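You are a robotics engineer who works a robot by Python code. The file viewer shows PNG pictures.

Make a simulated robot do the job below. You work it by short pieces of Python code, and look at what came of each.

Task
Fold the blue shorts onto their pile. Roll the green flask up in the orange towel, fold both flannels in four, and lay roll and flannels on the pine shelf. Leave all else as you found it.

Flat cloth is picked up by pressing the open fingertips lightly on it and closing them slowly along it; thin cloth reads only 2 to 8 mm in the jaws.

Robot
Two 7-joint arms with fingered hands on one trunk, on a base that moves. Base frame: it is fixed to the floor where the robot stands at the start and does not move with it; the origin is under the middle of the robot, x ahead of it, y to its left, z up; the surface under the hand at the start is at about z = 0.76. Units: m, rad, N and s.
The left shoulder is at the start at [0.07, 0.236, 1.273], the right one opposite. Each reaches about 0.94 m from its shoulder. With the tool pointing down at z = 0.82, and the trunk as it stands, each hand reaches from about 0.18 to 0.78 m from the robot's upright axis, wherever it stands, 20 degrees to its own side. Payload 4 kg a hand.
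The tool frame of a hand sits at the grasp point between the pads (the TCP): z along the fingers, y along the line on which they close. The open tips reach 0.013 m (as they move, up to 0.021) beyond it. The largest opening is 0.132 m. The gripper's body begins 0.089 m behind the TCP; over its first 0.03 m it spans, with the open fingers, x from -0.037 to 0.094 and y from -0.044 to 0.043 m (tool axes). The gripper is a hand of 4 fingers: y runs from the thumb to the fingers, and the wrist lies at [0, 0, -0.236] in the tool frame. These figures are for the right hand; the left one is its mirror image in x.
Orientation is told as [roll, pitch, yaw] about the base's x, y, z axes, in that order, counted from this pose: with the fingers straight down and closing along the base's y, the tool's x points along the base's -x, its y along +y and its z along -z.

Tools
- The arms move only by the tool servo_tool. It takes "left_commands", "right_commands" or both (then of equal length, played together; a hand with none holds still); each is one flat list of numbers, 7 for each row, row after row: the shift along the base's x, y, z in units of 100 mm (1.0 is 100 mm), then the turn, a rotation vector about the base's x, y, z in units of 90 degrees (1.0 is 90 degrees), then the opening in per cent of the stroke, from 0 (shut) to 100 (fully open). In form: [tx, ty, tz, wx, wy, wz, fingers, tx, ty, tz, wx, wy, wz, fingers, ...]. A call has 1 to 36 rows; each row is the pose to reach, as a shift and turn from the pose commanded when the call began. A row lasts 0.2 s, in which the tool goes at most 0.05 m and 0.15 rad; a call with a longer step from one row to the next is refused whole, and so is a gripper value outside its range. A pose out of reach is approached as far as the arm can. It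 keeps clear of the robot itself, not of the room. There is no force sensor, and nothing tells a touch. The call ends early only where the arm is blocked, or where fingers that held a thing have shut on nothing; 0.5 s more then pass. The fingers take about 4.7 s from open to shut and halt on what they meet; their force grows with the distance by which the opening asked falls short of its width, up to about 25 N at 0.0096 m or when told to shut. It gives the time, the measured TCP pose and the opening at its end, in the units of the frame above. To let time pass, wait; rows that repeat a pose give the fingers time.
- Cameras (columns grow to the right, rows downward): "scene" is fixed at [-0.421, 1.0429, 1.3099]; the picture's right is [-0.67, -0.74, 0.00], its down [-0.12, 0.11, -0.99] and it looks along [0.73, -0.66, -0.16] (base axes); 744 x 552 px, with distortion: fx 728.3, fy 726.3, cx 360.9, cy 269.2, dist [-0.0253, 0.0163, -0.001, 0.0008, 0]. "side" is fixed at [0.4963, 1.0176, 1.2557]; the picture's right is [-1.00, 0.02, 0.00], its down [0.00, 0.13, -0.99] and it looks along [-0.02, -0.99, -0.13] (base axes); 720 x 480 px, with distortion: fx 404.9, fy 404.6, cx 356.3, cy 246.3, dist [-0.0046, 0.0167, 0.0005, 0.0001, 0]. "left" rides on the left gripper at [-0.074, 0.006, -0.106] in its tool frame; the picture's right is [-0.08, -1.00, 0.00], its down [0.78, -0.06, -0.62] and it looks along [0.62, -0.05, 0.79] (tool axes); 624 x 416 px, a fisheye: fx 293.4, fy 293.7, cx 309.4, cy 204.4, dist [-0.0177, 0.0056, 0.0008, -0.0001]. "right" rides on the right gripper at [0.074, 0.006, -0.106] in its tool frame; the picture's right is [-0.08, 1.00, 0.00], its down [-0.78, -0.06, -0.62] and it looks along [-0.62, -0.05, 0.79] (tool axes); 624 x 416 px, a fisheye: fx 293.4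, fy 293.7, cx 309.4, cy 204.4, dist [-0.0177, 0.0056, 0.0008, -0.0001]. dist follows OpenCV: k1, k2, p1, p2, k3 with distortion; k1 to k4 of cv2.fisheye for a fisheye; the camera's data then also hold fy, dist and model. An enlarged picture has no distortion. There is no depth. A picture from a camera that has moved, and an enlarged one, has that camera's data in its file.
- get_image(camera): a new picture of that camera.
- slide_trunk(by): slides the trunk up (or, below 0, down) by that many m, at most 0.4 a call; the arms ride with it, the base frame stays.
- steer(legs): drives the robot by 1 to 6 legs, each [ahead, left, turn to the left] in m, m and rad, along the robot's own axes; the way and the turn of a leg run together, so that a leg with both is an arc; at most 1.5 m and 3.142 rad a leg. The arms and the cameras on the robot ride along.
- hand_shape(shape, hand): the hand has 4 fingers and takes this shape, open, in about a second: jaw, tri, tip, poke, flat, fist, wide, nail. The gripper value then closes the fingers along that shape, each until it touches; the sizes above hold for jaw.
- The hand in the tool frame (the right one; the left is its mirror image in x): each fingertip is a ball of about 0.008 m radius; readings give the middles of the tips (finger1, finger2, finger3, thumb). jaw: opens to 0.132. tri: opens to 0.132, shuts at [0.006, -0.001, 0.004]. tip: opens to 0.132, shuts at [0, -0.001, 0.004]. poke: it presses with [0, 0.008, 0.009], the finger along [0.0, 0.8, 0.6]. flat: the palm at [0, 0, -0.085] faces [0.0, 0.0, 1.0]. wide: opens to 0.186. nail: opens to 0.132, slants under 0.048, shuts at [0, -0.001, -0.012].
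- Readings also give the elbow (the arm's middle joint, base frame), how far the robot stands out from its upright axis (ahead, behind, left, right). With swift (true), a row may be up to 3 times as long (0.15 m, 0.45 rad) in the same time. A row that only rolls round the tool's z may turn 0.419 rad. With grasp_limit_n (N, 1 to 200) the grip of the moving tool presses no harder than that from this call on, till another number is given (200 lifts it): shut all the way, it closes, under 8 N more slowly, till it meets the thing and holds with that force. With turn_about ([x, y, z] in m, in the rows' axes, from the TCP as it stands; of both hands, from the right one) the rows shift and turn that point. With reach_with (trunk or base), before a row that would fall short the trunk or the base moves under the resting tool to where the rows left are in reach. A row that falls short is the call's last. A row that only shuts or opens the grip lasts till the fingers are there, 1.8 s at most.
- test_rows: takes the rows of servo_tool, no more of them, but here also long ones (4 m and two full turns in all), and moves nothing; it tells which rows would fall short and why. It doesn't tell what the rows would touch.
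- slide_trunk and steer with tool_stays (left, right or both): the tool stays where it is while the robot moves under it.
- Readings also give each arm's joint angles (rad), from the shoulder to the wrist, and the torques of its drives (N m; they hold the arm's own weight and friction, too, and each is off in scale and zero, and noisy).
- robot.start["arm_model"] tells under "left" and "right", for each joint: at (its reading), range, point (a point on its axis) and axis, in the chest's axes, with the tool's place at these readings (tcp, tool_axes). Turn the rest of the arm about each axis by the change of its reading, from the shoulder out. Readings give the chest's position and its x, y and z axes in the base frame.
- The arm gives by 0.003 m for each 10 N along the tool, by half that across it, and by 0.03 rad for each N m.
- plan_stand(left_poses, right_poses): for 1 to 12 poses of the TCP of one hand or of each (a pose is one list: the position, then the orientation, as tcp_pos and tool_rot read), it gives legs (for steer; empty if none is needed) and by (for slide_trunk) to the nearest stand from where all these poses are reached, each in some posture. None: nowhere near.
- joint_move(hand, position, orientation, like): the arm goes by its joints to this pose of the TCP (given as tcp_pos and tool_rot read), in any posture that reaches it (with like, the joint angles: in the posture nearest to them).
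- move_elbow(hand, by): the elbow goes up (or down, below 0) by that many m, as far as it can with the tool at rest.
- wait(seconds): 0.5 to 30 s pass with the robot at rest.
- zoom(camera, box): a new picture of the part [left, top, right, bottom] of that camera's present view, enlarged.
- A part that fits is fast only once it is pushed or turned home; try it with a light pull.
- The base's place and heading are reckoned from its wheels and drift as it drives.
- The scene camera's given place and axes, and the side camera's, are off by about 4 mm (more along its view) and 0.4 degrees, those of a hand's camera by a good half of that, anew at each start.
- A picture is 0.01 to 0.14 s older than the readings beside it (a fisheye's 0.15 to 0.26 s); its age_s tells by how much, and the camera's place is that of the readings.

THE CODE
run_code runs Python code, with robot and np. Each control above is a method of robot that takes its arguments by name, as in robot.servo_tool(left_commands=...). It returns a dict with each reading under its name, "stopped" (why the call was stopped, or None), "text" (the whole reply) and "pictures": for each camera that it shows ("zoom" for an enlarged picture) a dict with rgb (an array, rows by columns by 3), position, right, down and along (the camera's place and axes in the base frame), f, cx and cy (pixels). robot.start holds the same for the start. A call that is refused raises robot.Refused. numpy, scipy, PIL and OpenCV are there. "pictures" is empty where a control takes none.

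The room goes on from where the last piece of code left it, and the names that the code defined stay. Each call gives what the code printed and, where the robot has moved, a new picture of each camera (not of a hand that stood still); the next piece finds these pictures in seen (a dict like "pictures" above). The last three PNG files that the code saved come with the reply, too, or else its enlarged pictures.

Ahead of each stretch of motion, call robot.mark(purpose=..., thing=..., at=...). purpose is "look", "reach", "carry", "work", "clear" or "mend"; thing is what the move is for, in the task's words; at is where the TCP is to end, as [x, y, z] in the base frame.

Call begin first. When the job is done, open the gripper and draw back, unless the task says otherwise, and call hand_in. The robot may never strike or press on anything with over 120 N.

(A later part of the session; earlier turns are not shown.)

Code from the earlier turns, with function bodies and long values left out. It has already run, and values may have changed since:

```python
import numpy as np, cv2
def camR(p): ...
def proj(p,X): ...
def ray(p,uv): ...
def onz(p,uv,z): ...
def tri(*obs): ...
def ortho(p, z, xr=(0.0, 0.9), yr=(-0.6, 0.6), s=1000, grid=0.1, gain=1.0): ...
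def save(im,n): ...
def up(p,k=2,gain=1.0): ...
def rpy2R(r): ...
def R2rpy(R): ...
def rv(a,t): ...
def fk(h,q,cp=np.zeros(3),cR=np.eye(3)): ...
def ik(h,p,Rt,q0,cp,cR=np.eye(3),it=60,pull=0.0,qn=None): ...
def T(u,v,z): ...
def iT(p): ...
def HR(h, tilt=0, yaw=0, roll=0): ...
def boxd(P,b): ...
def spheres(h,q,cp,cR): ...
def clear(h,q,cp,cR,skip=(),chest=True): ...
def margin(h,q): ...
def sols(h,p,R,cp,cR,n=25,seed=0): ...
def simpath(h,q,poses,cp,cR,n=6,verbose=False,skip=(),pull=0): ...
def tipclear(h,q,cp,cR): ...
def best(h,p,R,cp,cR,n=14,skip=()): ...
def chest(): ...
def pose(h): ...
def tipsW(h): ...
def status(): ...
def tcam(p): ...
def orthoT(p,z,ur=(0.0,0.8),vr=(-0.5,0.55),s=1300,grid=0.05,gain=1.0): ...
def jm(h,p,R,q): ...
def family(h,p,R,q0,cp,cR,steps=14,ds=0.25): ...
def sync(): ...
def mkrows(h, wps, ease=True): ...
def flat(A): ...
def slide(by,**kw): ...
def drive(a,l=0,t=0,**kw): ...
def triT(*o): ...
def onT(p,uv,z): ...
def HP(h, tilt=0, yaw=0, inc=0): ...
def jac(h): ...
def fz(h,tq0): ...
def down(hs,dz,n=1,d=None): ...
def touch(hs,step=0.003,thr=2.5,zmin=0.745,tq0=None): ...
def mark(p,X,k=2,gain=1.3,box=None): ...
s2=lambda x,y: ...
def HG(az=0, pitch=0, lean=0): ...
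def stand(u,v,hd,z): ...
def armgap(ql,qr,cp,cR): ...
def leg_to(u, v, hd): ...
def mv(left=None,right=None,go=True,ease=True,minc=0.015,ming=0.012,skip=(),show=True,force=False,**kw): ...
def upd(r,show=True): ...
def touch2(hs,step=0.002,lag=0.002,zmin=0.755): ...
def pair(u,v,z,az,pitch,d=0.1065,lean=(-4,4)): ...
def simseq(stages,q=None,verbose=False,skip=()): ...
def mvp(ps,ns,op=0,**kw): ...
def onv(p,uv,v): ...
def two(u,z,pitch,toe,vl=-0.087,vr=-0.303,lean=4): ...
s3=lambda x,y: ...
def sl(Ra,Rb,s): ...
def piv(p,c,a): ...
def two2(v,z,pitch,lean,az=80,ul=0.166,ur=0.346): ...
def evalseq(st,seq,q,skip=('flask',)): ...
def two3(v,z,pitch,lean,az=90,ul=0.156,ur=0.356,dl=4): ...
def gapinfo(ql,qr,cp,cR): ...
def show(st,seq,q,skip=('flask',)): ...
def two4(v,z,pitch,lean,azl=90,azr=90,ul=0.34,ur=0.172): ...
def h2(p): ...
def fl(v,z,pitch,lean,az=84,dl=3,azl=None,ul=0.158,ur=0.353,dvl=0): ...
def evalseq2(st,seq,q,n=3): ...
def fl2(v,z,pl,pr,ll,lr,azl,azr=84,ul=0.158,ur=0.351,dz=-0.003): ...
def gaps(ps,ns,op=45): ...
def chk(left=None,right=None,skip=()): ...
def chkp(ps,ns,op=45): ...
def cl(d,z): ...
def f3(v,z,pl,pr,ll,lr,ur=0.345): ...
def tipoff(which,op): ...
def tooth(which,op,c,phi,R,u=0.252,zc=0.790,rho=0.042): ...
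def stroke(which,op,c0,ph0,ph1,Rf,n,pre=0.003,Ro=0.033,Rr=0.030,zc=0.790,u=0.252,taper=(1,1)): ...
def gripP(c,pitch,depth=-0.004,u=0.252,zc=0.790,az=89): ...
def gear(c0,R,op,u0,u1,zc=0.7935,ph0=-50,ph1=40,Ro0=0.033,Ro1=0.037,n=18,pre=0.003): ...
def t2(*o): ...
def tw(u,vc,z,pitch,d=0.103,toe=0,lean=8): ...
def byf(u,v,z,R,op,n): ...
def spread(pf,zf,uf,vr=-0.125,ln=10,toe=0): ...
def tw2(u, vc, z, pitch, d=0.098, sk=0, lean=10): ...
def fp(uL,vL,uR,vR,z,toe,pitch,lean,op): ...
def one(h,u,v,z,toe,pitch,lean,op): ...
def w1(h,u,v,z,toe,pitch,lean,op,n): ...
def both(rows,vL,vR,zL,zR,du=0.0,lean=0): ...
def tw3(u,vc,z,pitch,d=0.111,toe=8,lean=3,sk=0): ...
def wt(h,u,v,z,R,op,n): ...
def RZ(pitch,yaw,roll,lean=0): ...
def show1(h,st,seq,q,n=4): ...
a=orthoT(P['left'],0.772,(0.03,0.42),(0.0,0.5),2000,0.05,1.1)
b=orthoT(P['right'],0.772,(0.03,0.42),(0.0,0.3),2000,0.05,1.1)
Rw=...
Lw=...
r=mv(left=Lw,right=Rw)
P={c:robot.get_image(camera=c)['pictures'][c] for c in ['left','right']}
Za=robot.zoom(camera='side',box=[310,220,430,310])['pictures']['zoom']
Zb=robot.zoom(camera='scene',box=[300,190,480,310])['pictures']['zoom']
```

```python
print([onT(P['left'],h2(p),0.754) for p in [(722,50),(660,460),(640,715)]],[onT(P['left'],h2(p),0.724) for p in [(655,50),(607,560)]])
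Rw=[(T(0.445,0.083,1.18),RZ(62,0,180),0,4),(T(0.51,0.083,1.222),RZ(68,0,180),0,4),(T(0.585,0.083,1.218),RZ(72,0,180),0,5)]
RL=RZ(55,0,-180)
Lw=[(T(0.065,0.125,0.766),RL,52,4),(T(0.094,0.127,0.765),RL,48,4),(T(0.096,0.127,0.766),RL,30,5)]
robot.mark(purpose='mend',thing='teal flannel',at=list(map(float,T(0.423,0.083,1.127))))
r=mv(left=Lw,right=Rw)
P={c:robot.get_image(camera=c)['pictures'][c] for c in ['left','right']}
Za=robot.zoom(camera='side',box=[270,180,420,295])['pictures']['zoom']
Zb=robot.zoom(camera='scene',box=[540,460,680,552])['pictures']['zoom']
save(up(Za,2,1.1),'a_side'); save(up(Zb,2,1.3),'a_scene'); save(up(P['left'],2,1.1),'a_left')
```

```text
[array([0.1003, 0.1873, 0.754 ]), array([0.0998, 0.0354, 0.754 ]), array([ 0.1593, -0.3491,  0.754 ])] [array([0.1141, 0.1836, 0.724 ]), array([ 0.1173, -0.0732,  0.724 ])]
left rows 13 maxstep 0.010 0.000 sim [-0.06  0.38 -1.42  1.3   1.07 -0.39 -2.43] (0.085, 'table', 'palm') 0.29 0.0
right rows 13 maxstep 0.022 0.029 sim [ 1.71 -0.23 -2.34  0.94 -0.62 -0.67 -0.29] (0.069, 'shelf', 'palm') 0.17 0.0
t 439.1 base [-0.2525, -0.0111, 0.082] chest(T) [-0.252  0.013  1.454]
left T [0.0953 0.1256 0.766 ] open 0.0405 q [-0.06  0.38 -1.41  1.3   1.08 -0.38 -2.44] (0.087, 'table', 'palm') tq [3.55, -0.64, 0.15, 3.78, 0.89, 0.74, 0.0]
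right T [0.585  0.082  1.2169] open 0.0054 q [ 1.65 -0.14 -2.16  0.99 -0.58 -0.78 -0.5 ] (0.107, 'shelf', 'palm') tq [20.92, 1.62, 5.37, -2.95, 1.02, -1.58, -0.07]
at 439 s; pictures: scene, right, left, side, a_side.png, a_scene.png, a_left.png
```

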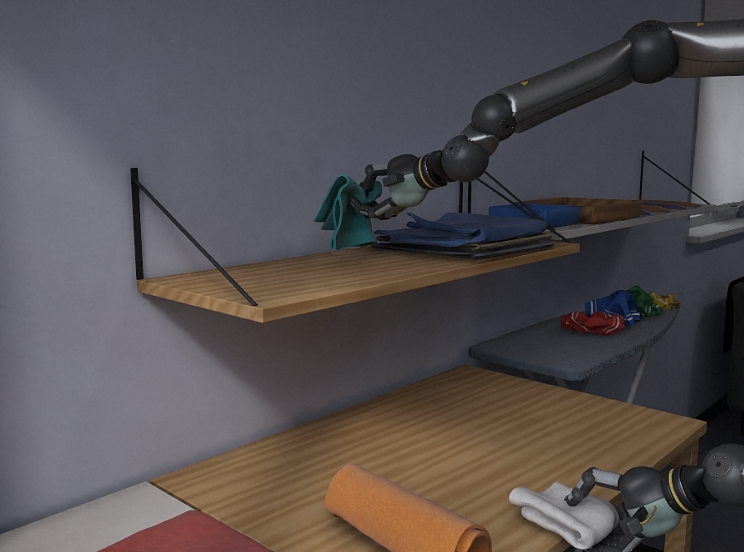

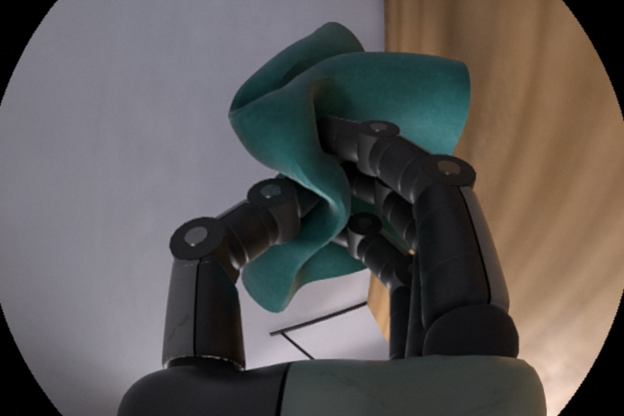

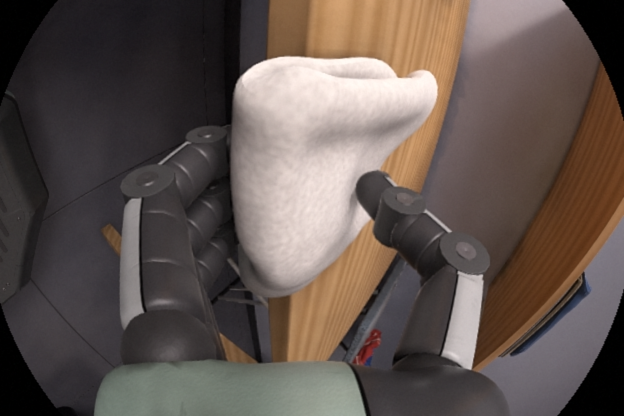

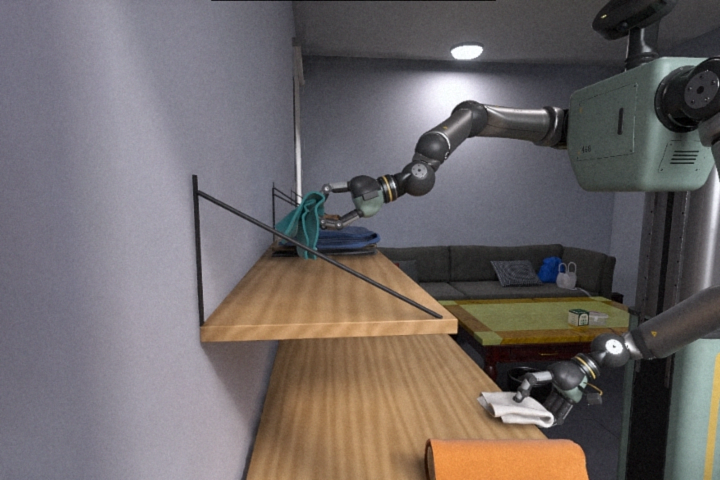

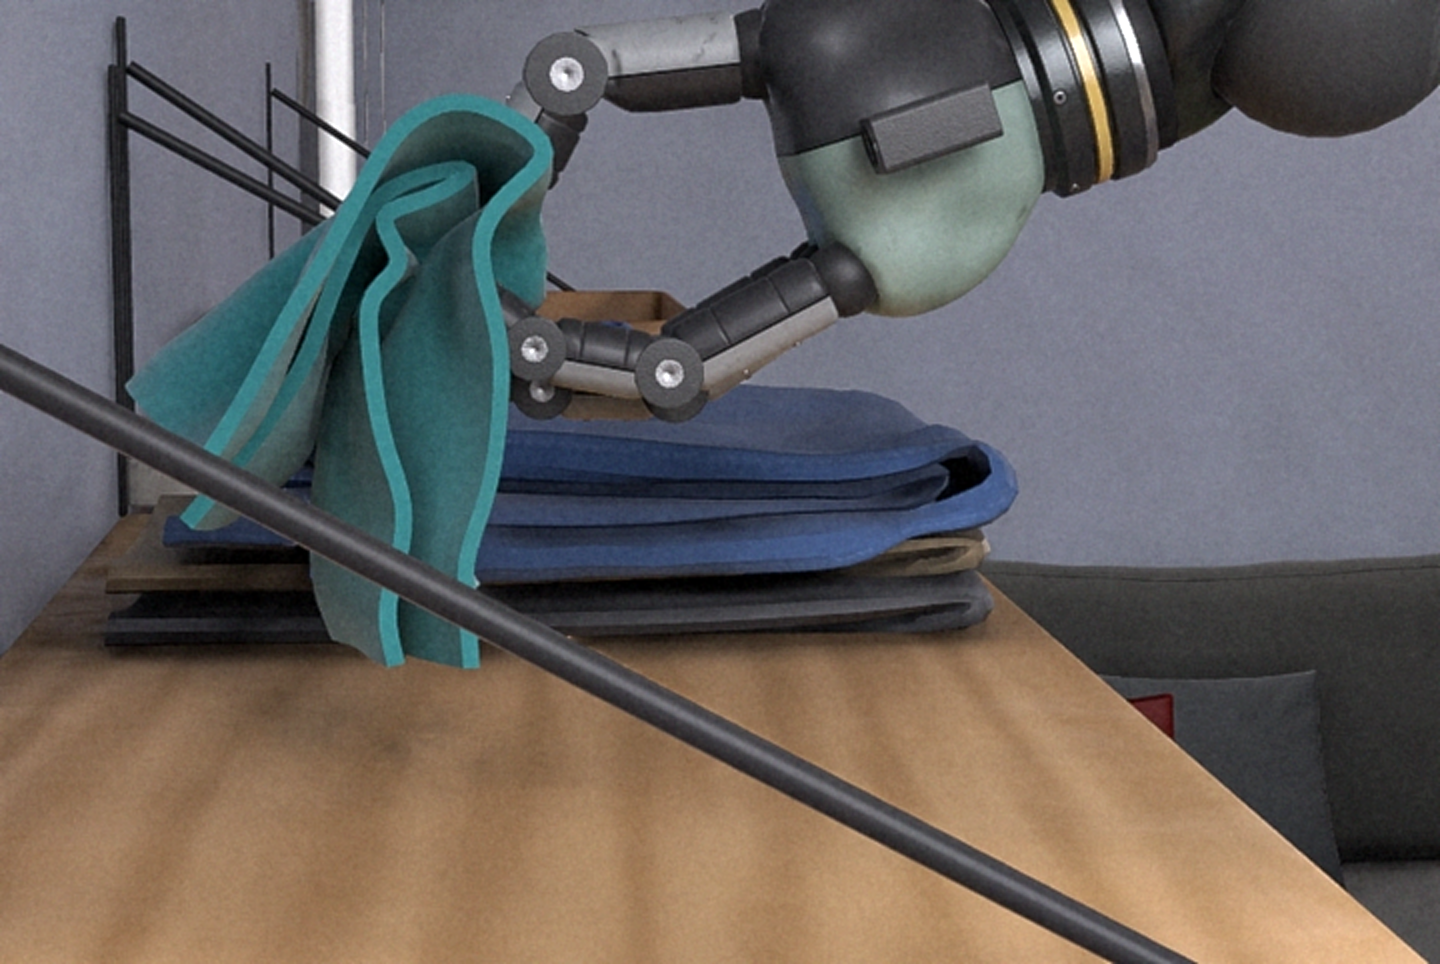

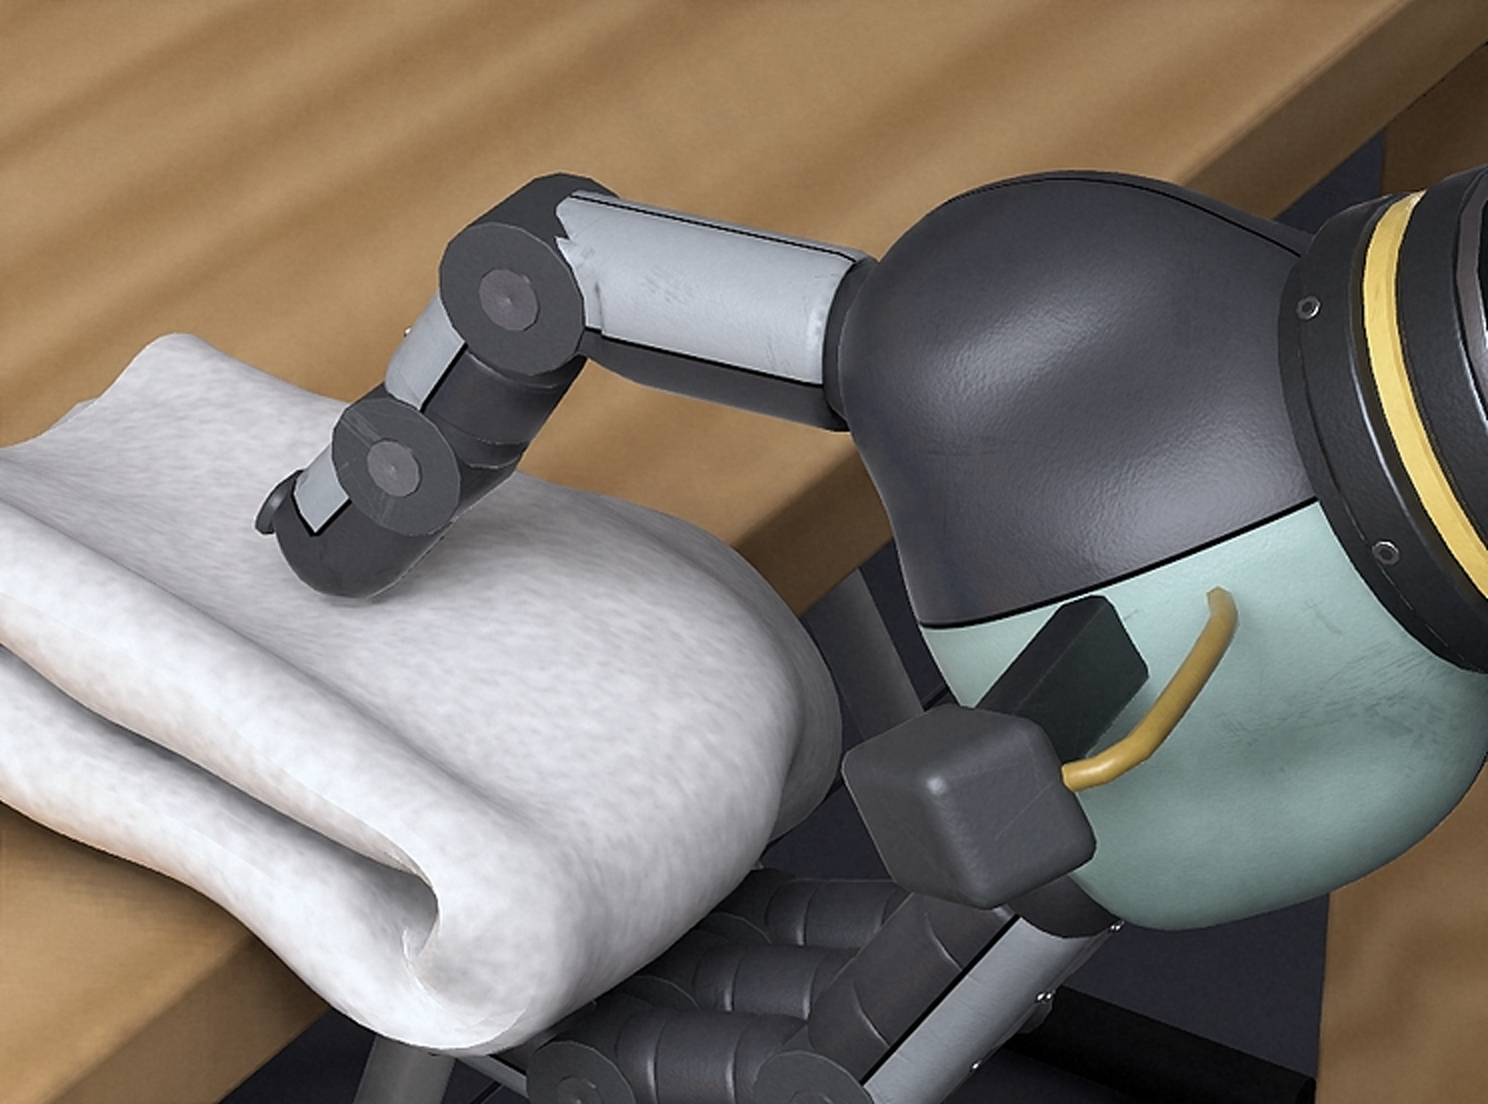

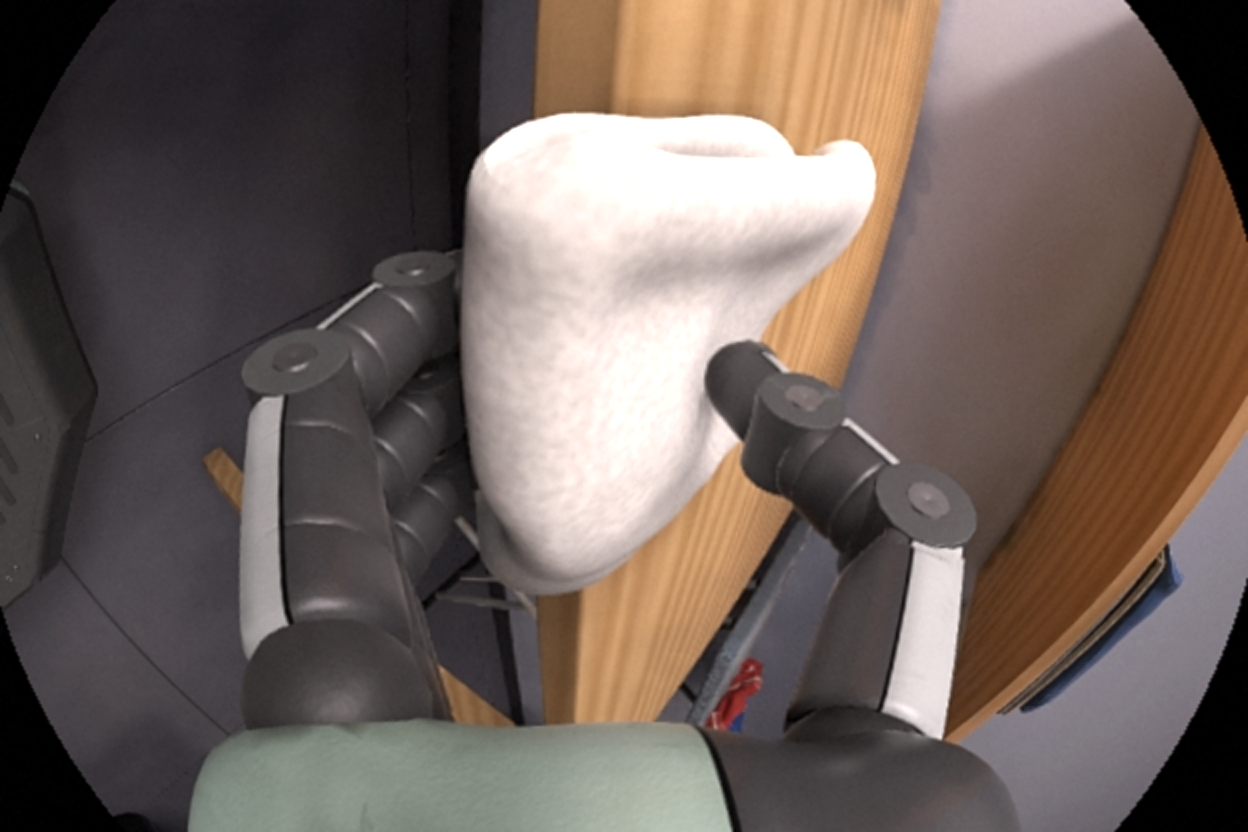

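```python
Rw=[(T(0.576,0.083,1.201),RZ(72,0,180),0,3),(T(0.545,0.083,1.188),RZ(72,0,180),0,3),(T(0.51,0.083,1.175),RZ(70,0,180),0,3),(T(0.468,0.083,1.153),RZ(66,0,180),0,4),(T(0.425,0.083,1.129),RZ(62,0,180),0,5)]
Lw=[(T(0.098,0.127,0.769),RZ(58,0,-180),12,5),(T(0.099,0.127,0.772),RZ(60,0,-180),0,4),(None,None,0,2)]
r=mv(left=Lw,right=Rw)
for h in ['left','right']: tp=tipsW(h); print(h,'tipdist',np.linalg.norm(tp[1]-tp[3]).round(4),iT(tp).round(3))
P={c:robot.get_image(camera=c)['pictures'][c] for c in ['left','right']}
Za=robot.zoom(camera='side',box=[310,220,430,310])['pictures']['zoom']
Zb=robot.zoom(camera='scene',box=[300,190,480,310])['pictures']['zoom']
save(up(Za,2,1.1),'a_side'); save(up(Zb,2,1.3),'a_scene'); save(up(P['left'],2,1.1),'a_left')
```

```text
left rows 18 maxstep 0.001 0.014 sim [-0.07  0.34 -1.42  1.22  1.13 -0.3  -2.42] (0.085, 'table', 'palm') 0.33 0.0
right rows 18 maxstep 0.013 0.019 sim [ 1.5  -0.01 -1.93  1.45 -1.01 -1.1  -0.22] (0.058, 'shelf', 'palm') 0.25 0.0
t 444.7 base [-0.2525, -0.0111, 0.082] chest(T) [-0.254  0.013  1.454]
left T [0.0939 0.1252 0.7714] open 0.0132 q [-0.07  0.35 -1.43  1.23  1.13 -0.3  -2.43] (0.091, 'table', 'palm') tq [10.18, -0.7, 1.89, 4.26, 1.86, 1.48, 0.16]
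right T [0.4241 0.0812 1.1303] open 0.0054 q [ 1.5   0.   -1.92  1.46 -1.01 -1.1  -0.23] (0.067, 'shelf', 'palm') tq [16.0, -0.43, 6.85, -0.43, 0.11, -0.52, -0.07]
left tipdist 0.0259 [[0.092 0.148 0.763]
 [0.09  0.125 0.756]
 [0.091 0.102 0.756]
 [0.1   0.125 0.779]]
right tipdist 0.023 [[0.424 0.059 1.121]
 [0.422 0.08  1.112]
 [0.425 0.104 1.127]
 [0.427 0.082 1.135]]
at 445 s; pictures: scene, right, left, side, a_side.png, a_scene.png, a_left.png
```

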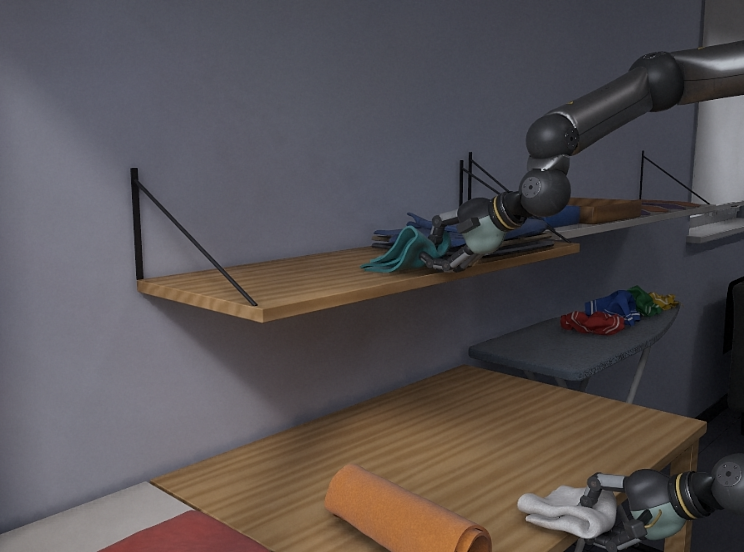

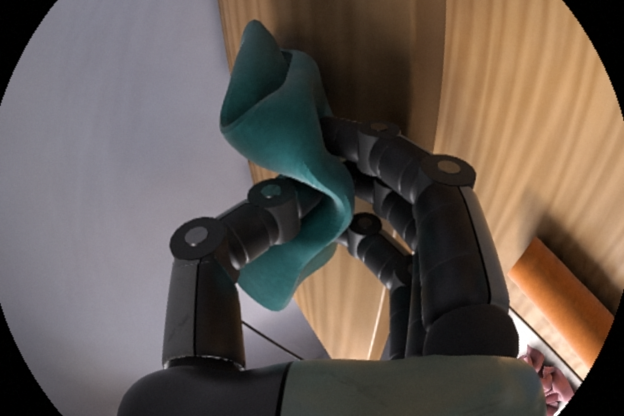

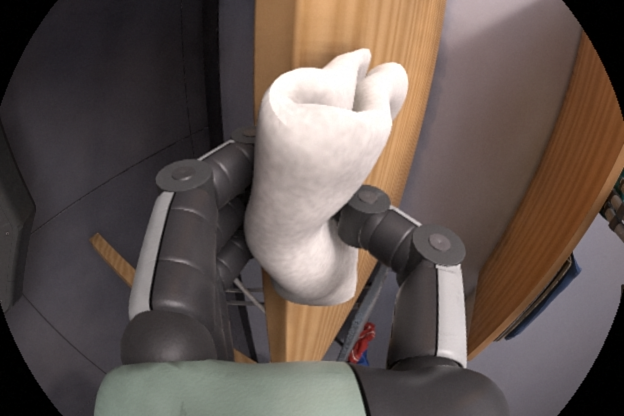

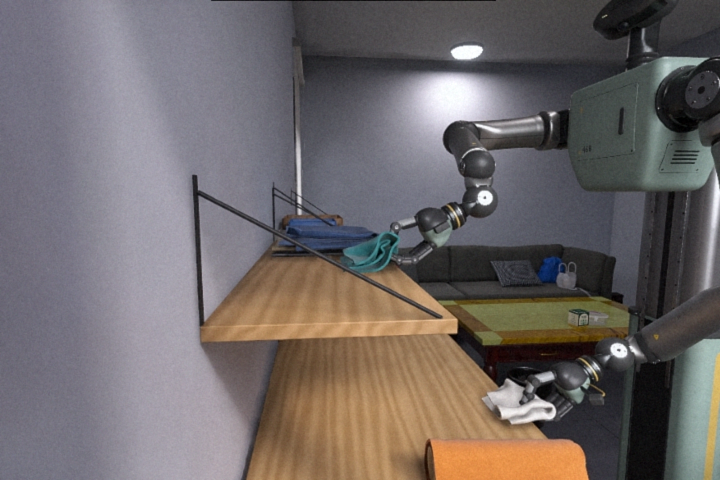

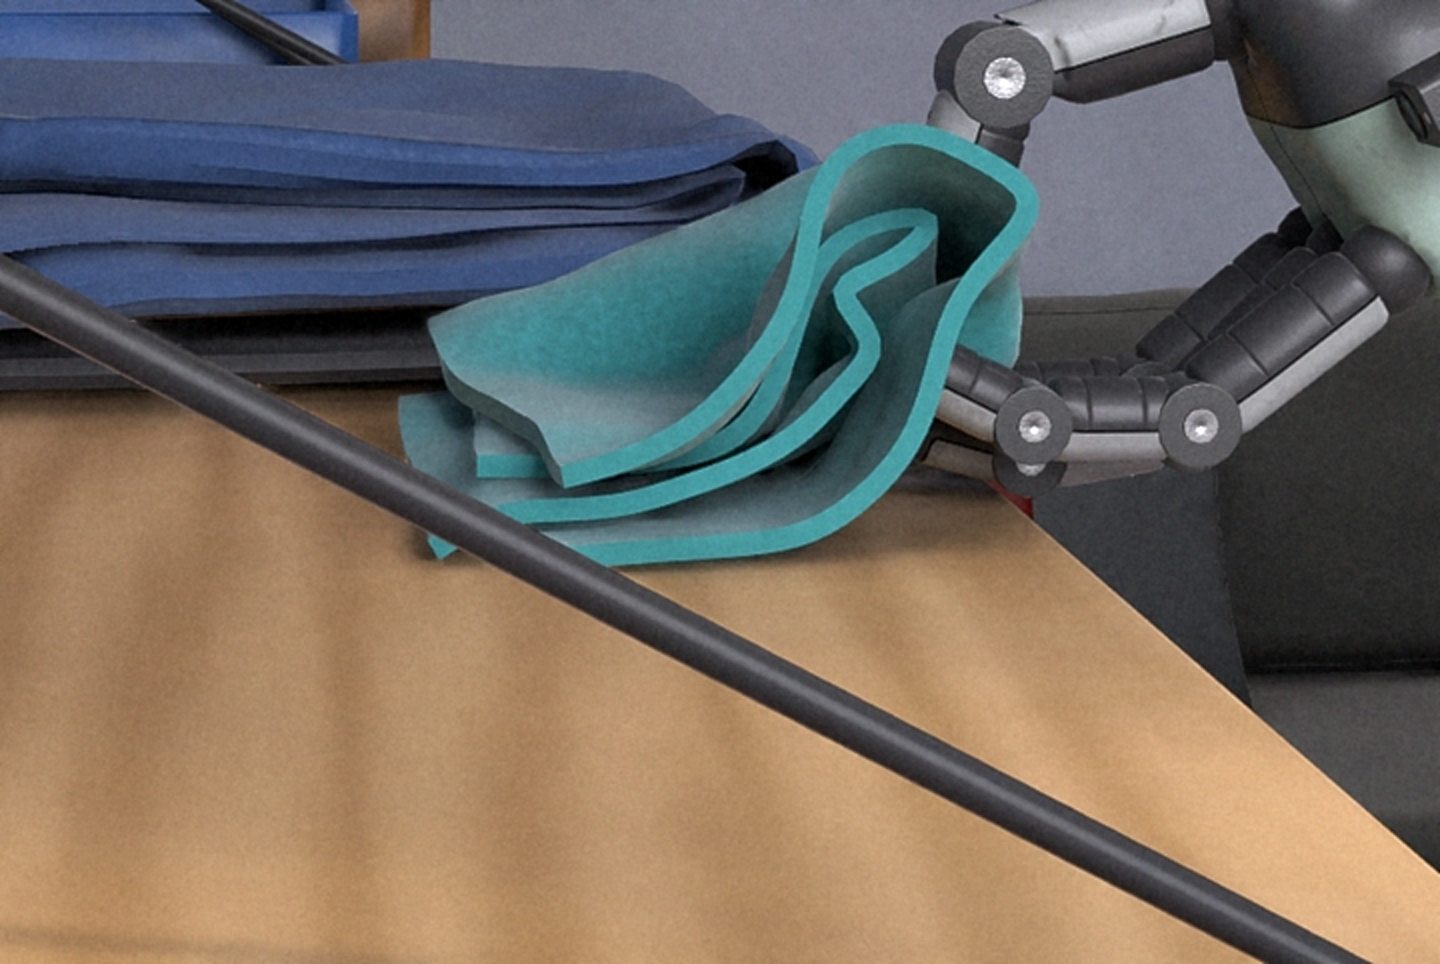

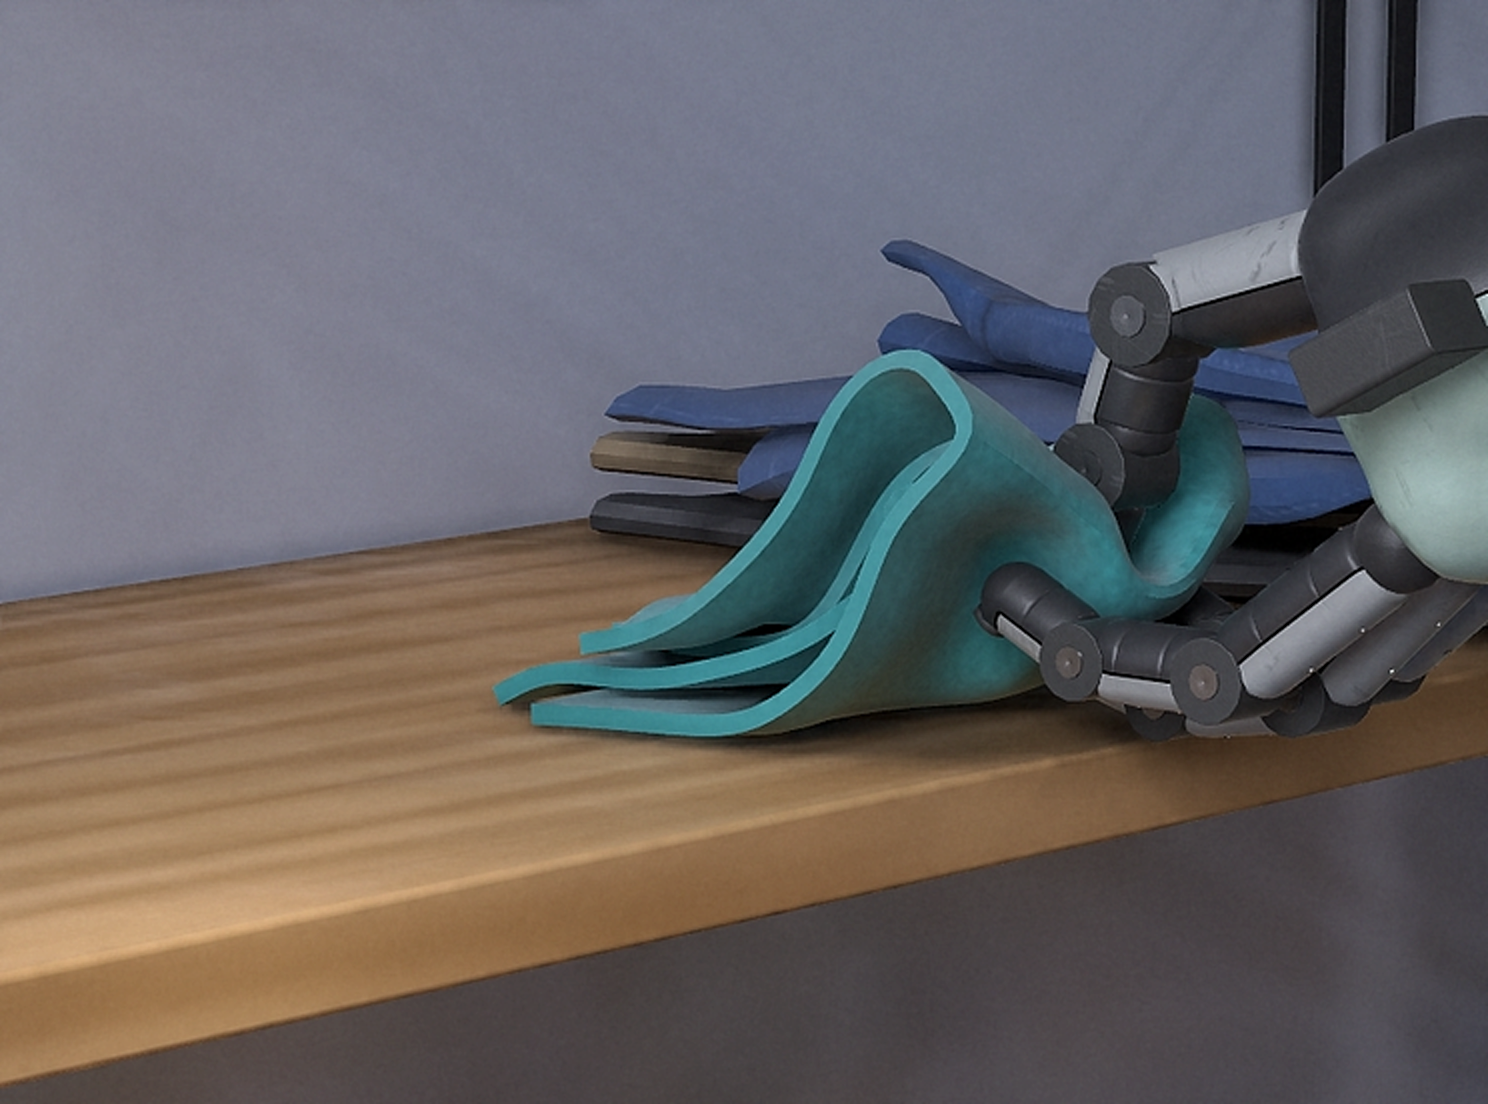

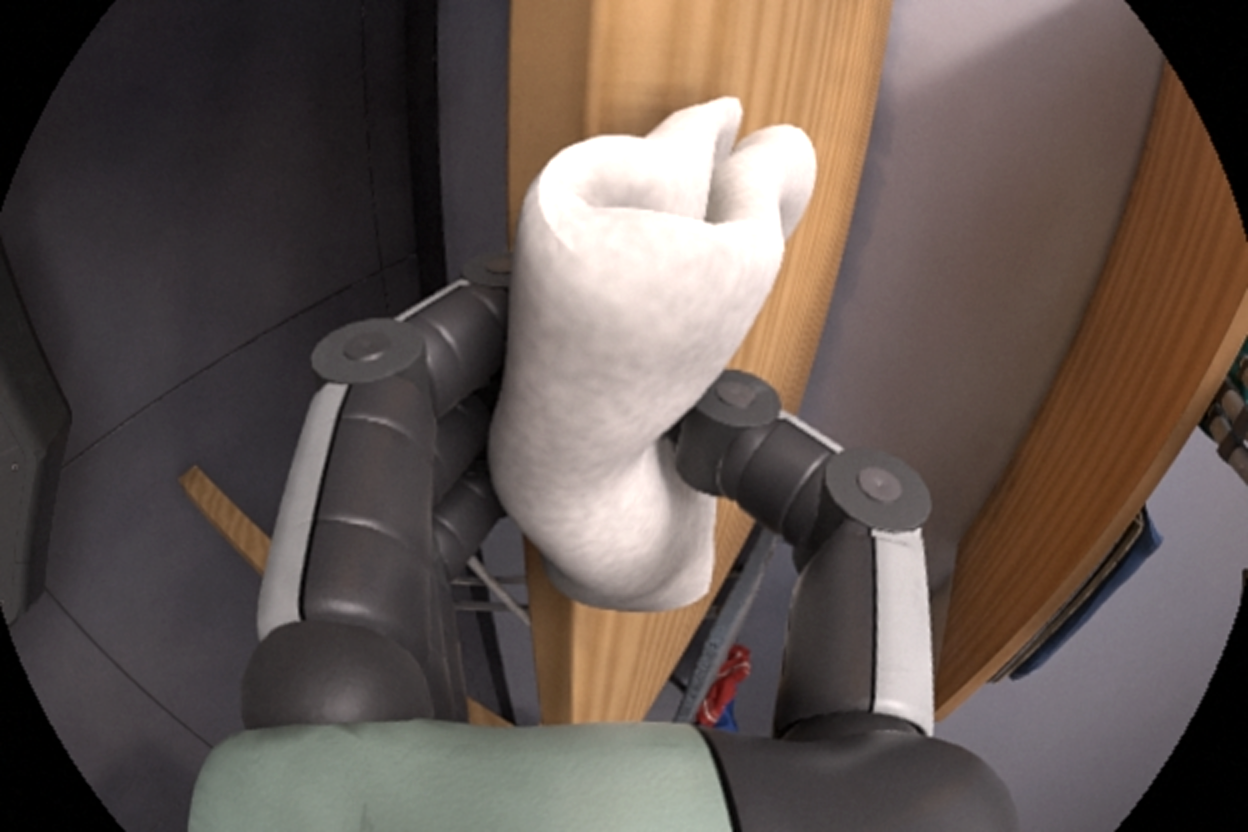

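```python
RR=RZ(62,0,180)
Rw=[(T(0.413,0.083,1.123),RR,12,4),(T(0.403,0.083,1.120),RR,30,5),(T(0.392,0.083,1.120),RR,44,4),(T(0.345,0.083,1.128),RZ(58,0,180),44,5)]
Lw=[(T(0.088,0.127,0.79),RZ(60,0,-180),0,3),(T(0.10,0.14,0.85),RZ(61,0,-180),0,6),(T(0.14,0.19,0.93),RZ(62,0,-180),0,9)]
robot.mark(purpose='clear',thing='teal flannel',at=list(map(float,Rw[-1][0])))
r=mv(left=Lw,right=Rw)
P={c:robot.get_image(camera=c)['pictures'][c] for c in ['left','right']}
Za=robot.zoom(camera='side',box=[310,220,430,310])['pictures']['zoom']
Zb=robot.zoom(camera='scene',box=[300,190,480,310])['pictures']['zoom']
save(up(Za,2,1.1),'a_side'); save(up(Zb,2,1.3),'a_scene'); save(up(P['right'],2,1.4),'a_right')
```

```text
left rows 18 maxstep 0.015 0.004 sim [-0.02  0.72 -1.41  1.92  1.23 -0.49 -2.72] (0.089, 'table', 'palm') 0.22 0.0
right rows 18 maxstep 0.013 0.021 sim [ 1.51 -0.08 -1.91  1.61 -1.47 -1.07  0.27] (0.064, 'shelf', 'palm') 0.0 0.0
t 448.7 base [-0.2525, -0.0111, 0.082] chest(T) [-0.252  0.013  1.452]
left T [0.1394 0.1889 0.9307] open 0.0122 q [-0.01  0.72 -1.44  1.93  1.26 -0.49 -2.73] (0.177, 'chest', 'fore') tq [4.43, 5.13, 1.25, 4.96, 0.71, 0.99, -0.04]
right T [0.3453 0.0818 1.1276] open 0.0575 q [ 1.04  0.08 -1.35  1.64 -1.45 -1.52 -0.34] (0.129, 'shelf', 'palm') tq [15.49, -4.4, 6.81, 2.51, 0.3, -1.14, -0.03]
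at 449 s; pictures: scene, right, left, side, a_side.png, a_scene.png, a_right.png
```

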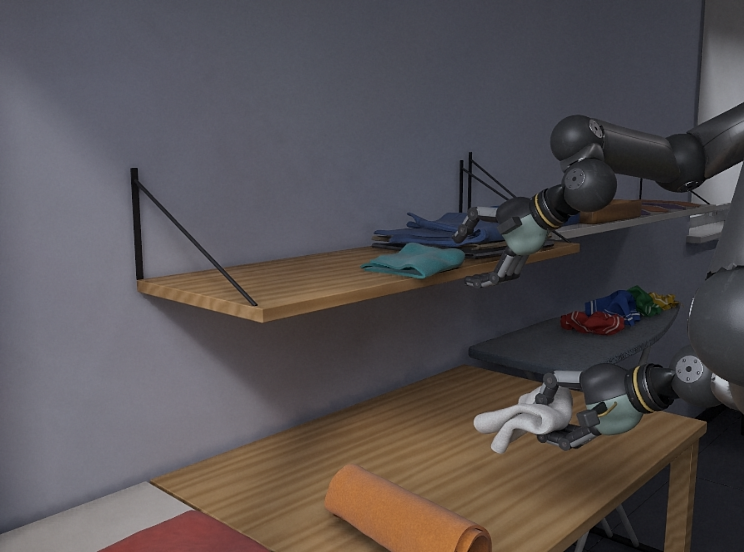

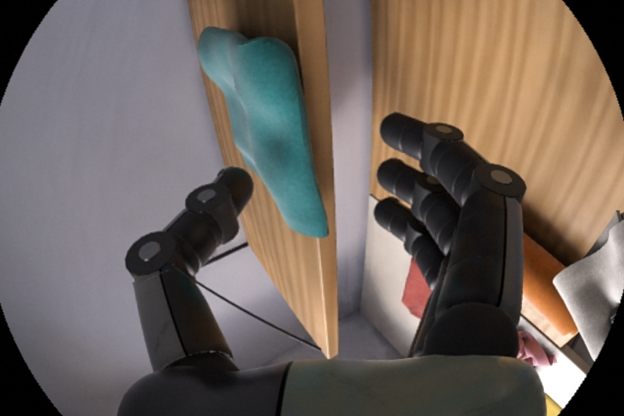

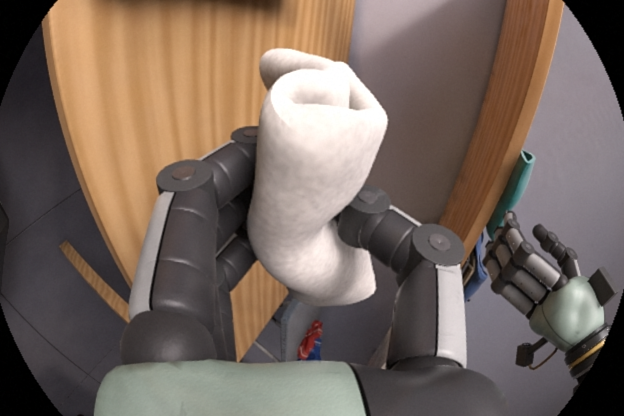

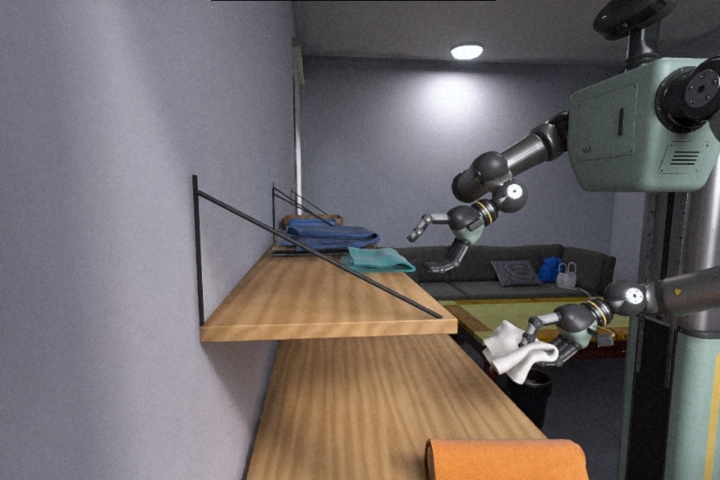

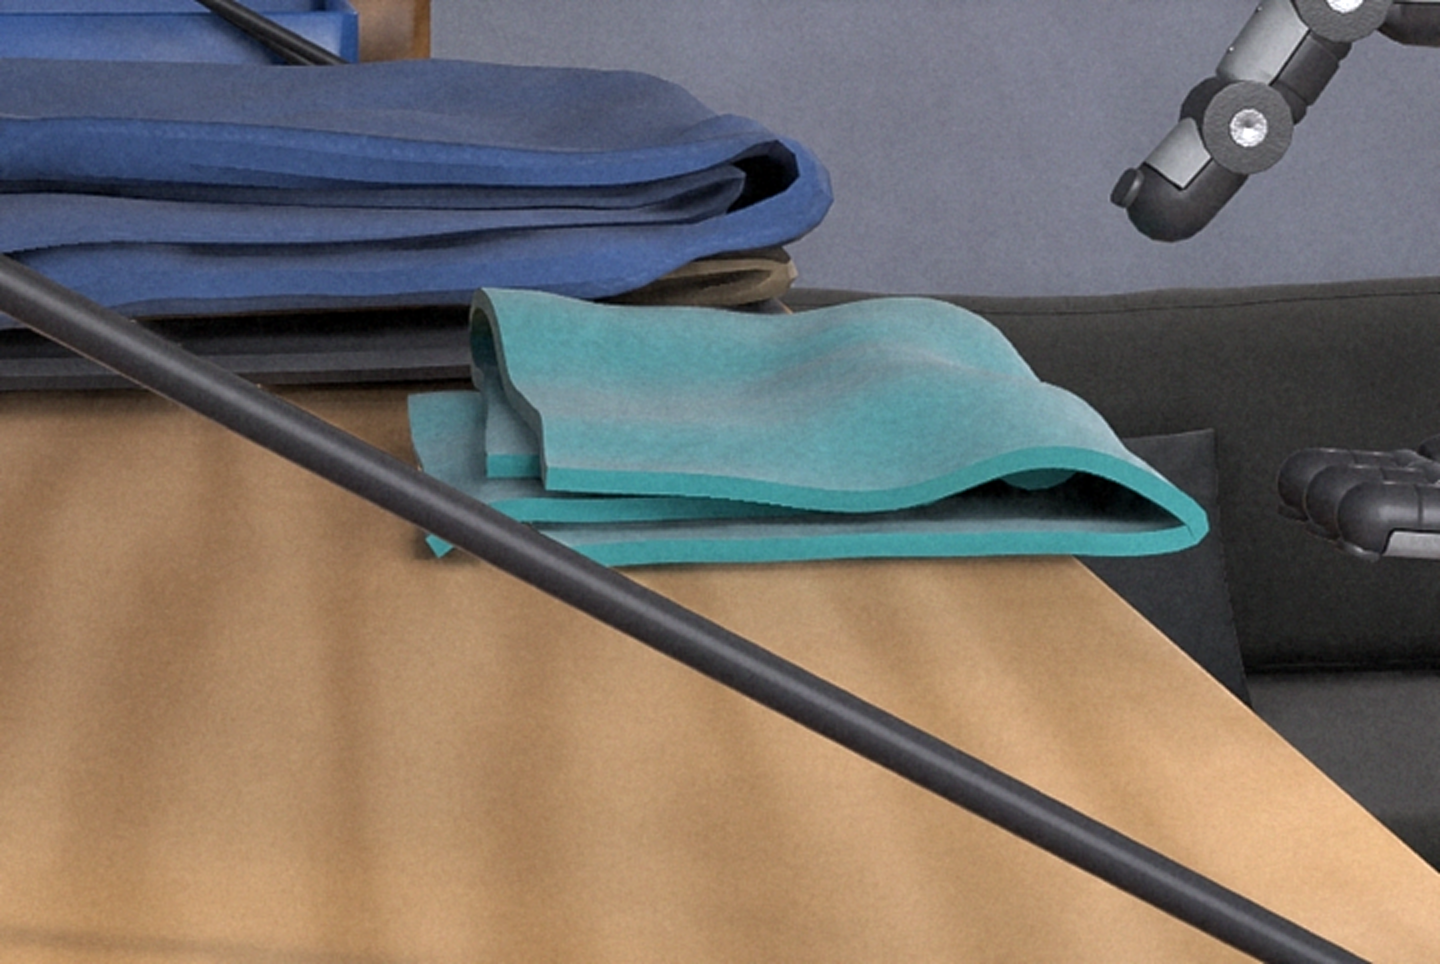

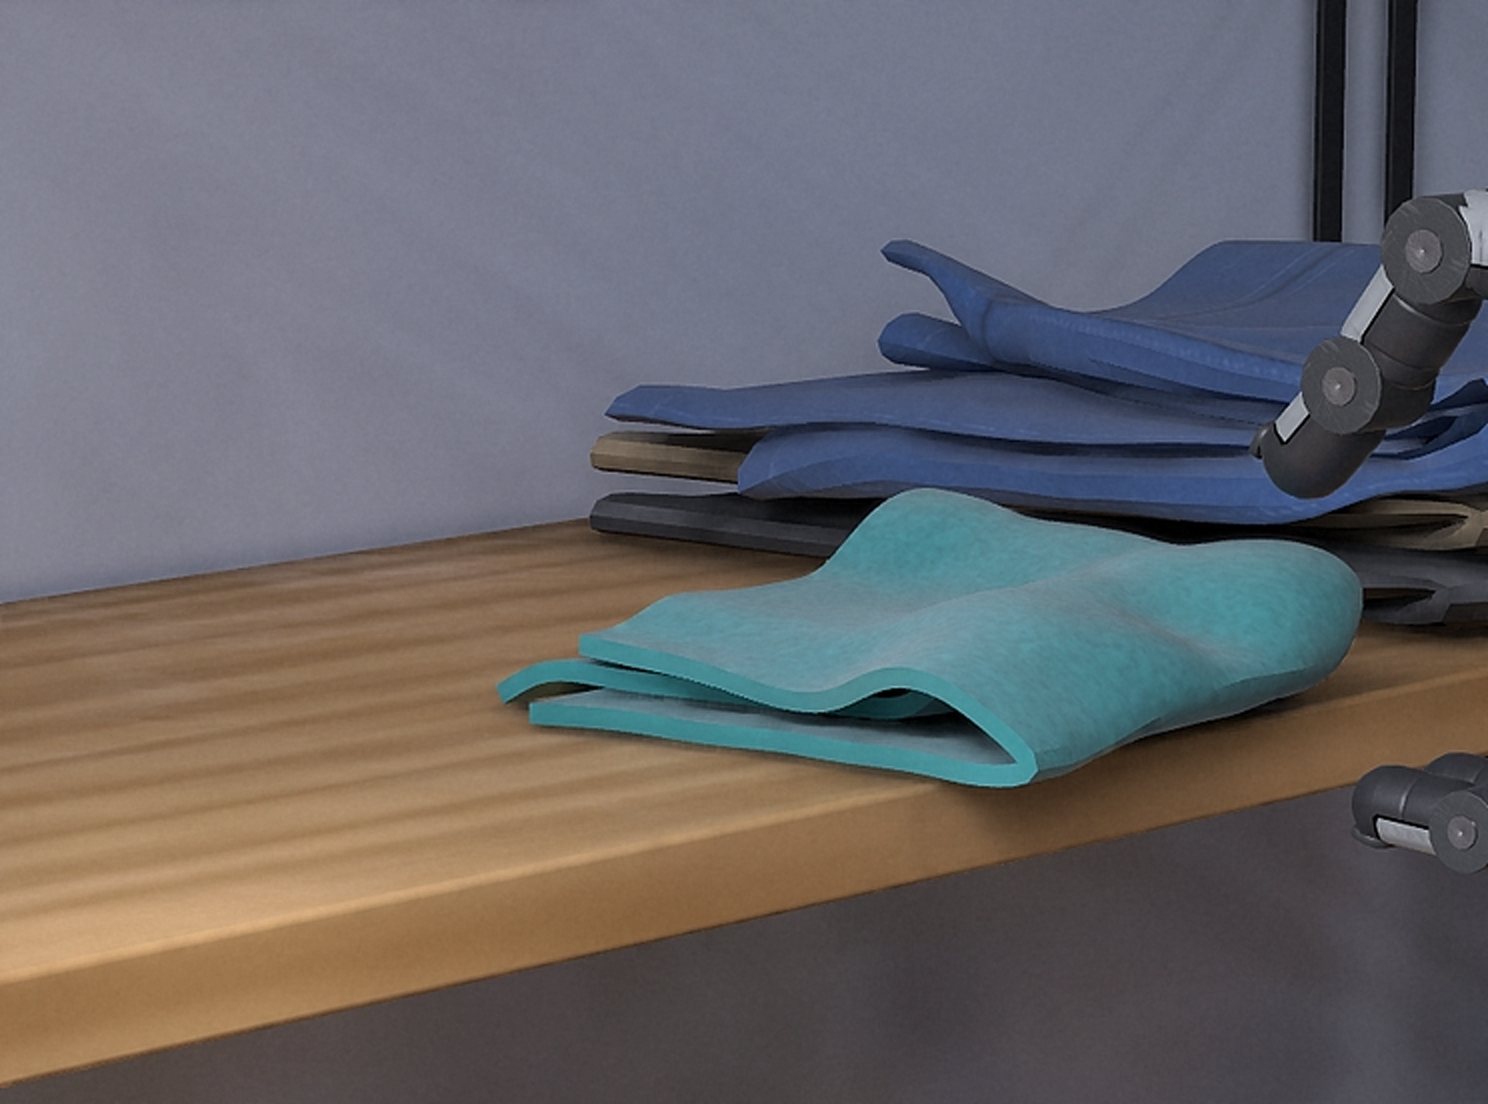

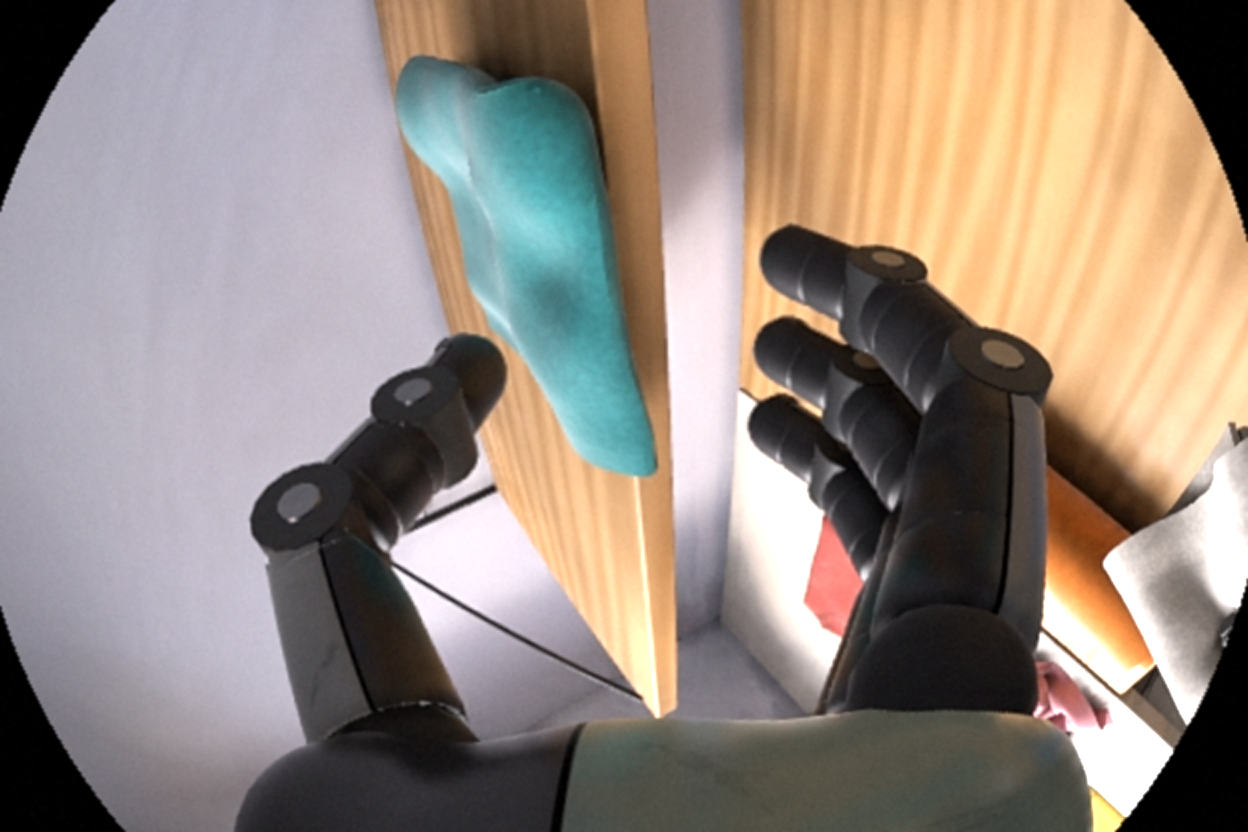

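```python
tp=tipsW('right'); print(iT(tp).round(4))
print('side proj',[np.round(2*np.array(proj(Za,x))) for x in tp]); print('scene proj',[np.round(2*np.array(proj(Zb,x))) for x in tp])
print('thumb seen',t2((Za,(1166,203)),(Zb,(1305,458))))
print('corner',t2((Za,(1207,523)),(Zb,(1033,768))),'far',t2((Za,(430,545)),(Zb,(500,692))))
for z in (1.09,1.095,1.10): print(z,'edge side',onT(Za,h2((1072,557)),z),onT(Za,h2((1400,843)),z),'scene',onT(Zb,h2((900,790)),z),onT(Zb,h2((100,950)),z))
```

```text
[[0.3291 0.0586 1.0938]
 [0.3298 0.0821 1.0936]
 [0.3294 0.1048 1.0932]
 [0.3676 0.0817 1.1577]]
side proj [array([1287.,  480.]), array([1313.,  499.]), array([1344.,  520.]), array([1143.,  202.])]
scene proj [array([1540.,  811.]), array([1471.,  827.]), array([1407.,  844.]), array([1322.,  490.])]
thumb seen (array([0.3654, 0.0916, 1.1621]), [0.0033, 0.0033])
corner (array([0.3744, 0.1669, 1.108 ]), [0.003, 0.003]) far (array([0.5238, 0.1582, 1.1052]), [0.0033, 0.0033])
1.09 edge side [0.3907 0.1221 1.09  ] [0.3904 0.352  1.09  ] scene [0.4528 0.1111 1.09  ] [0.4531 0.3398 1.09  ]
1.095 edge side [0.3964 0.1477 1.095 ] [0.3961 0.3707 1.095 ] scene [0.4349 0.133  1.095 ] [0.4352 0.3565 1.095 ]
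1.1 edge side [0.402  0.1734 1.1   ] [0.4018 0.3895 1.1   ] scene [0.417  0.1549 1.1   ] [0.4173 0.3732 1.1   ]
at 449 s; pictures: none, as the robot has not moved
```

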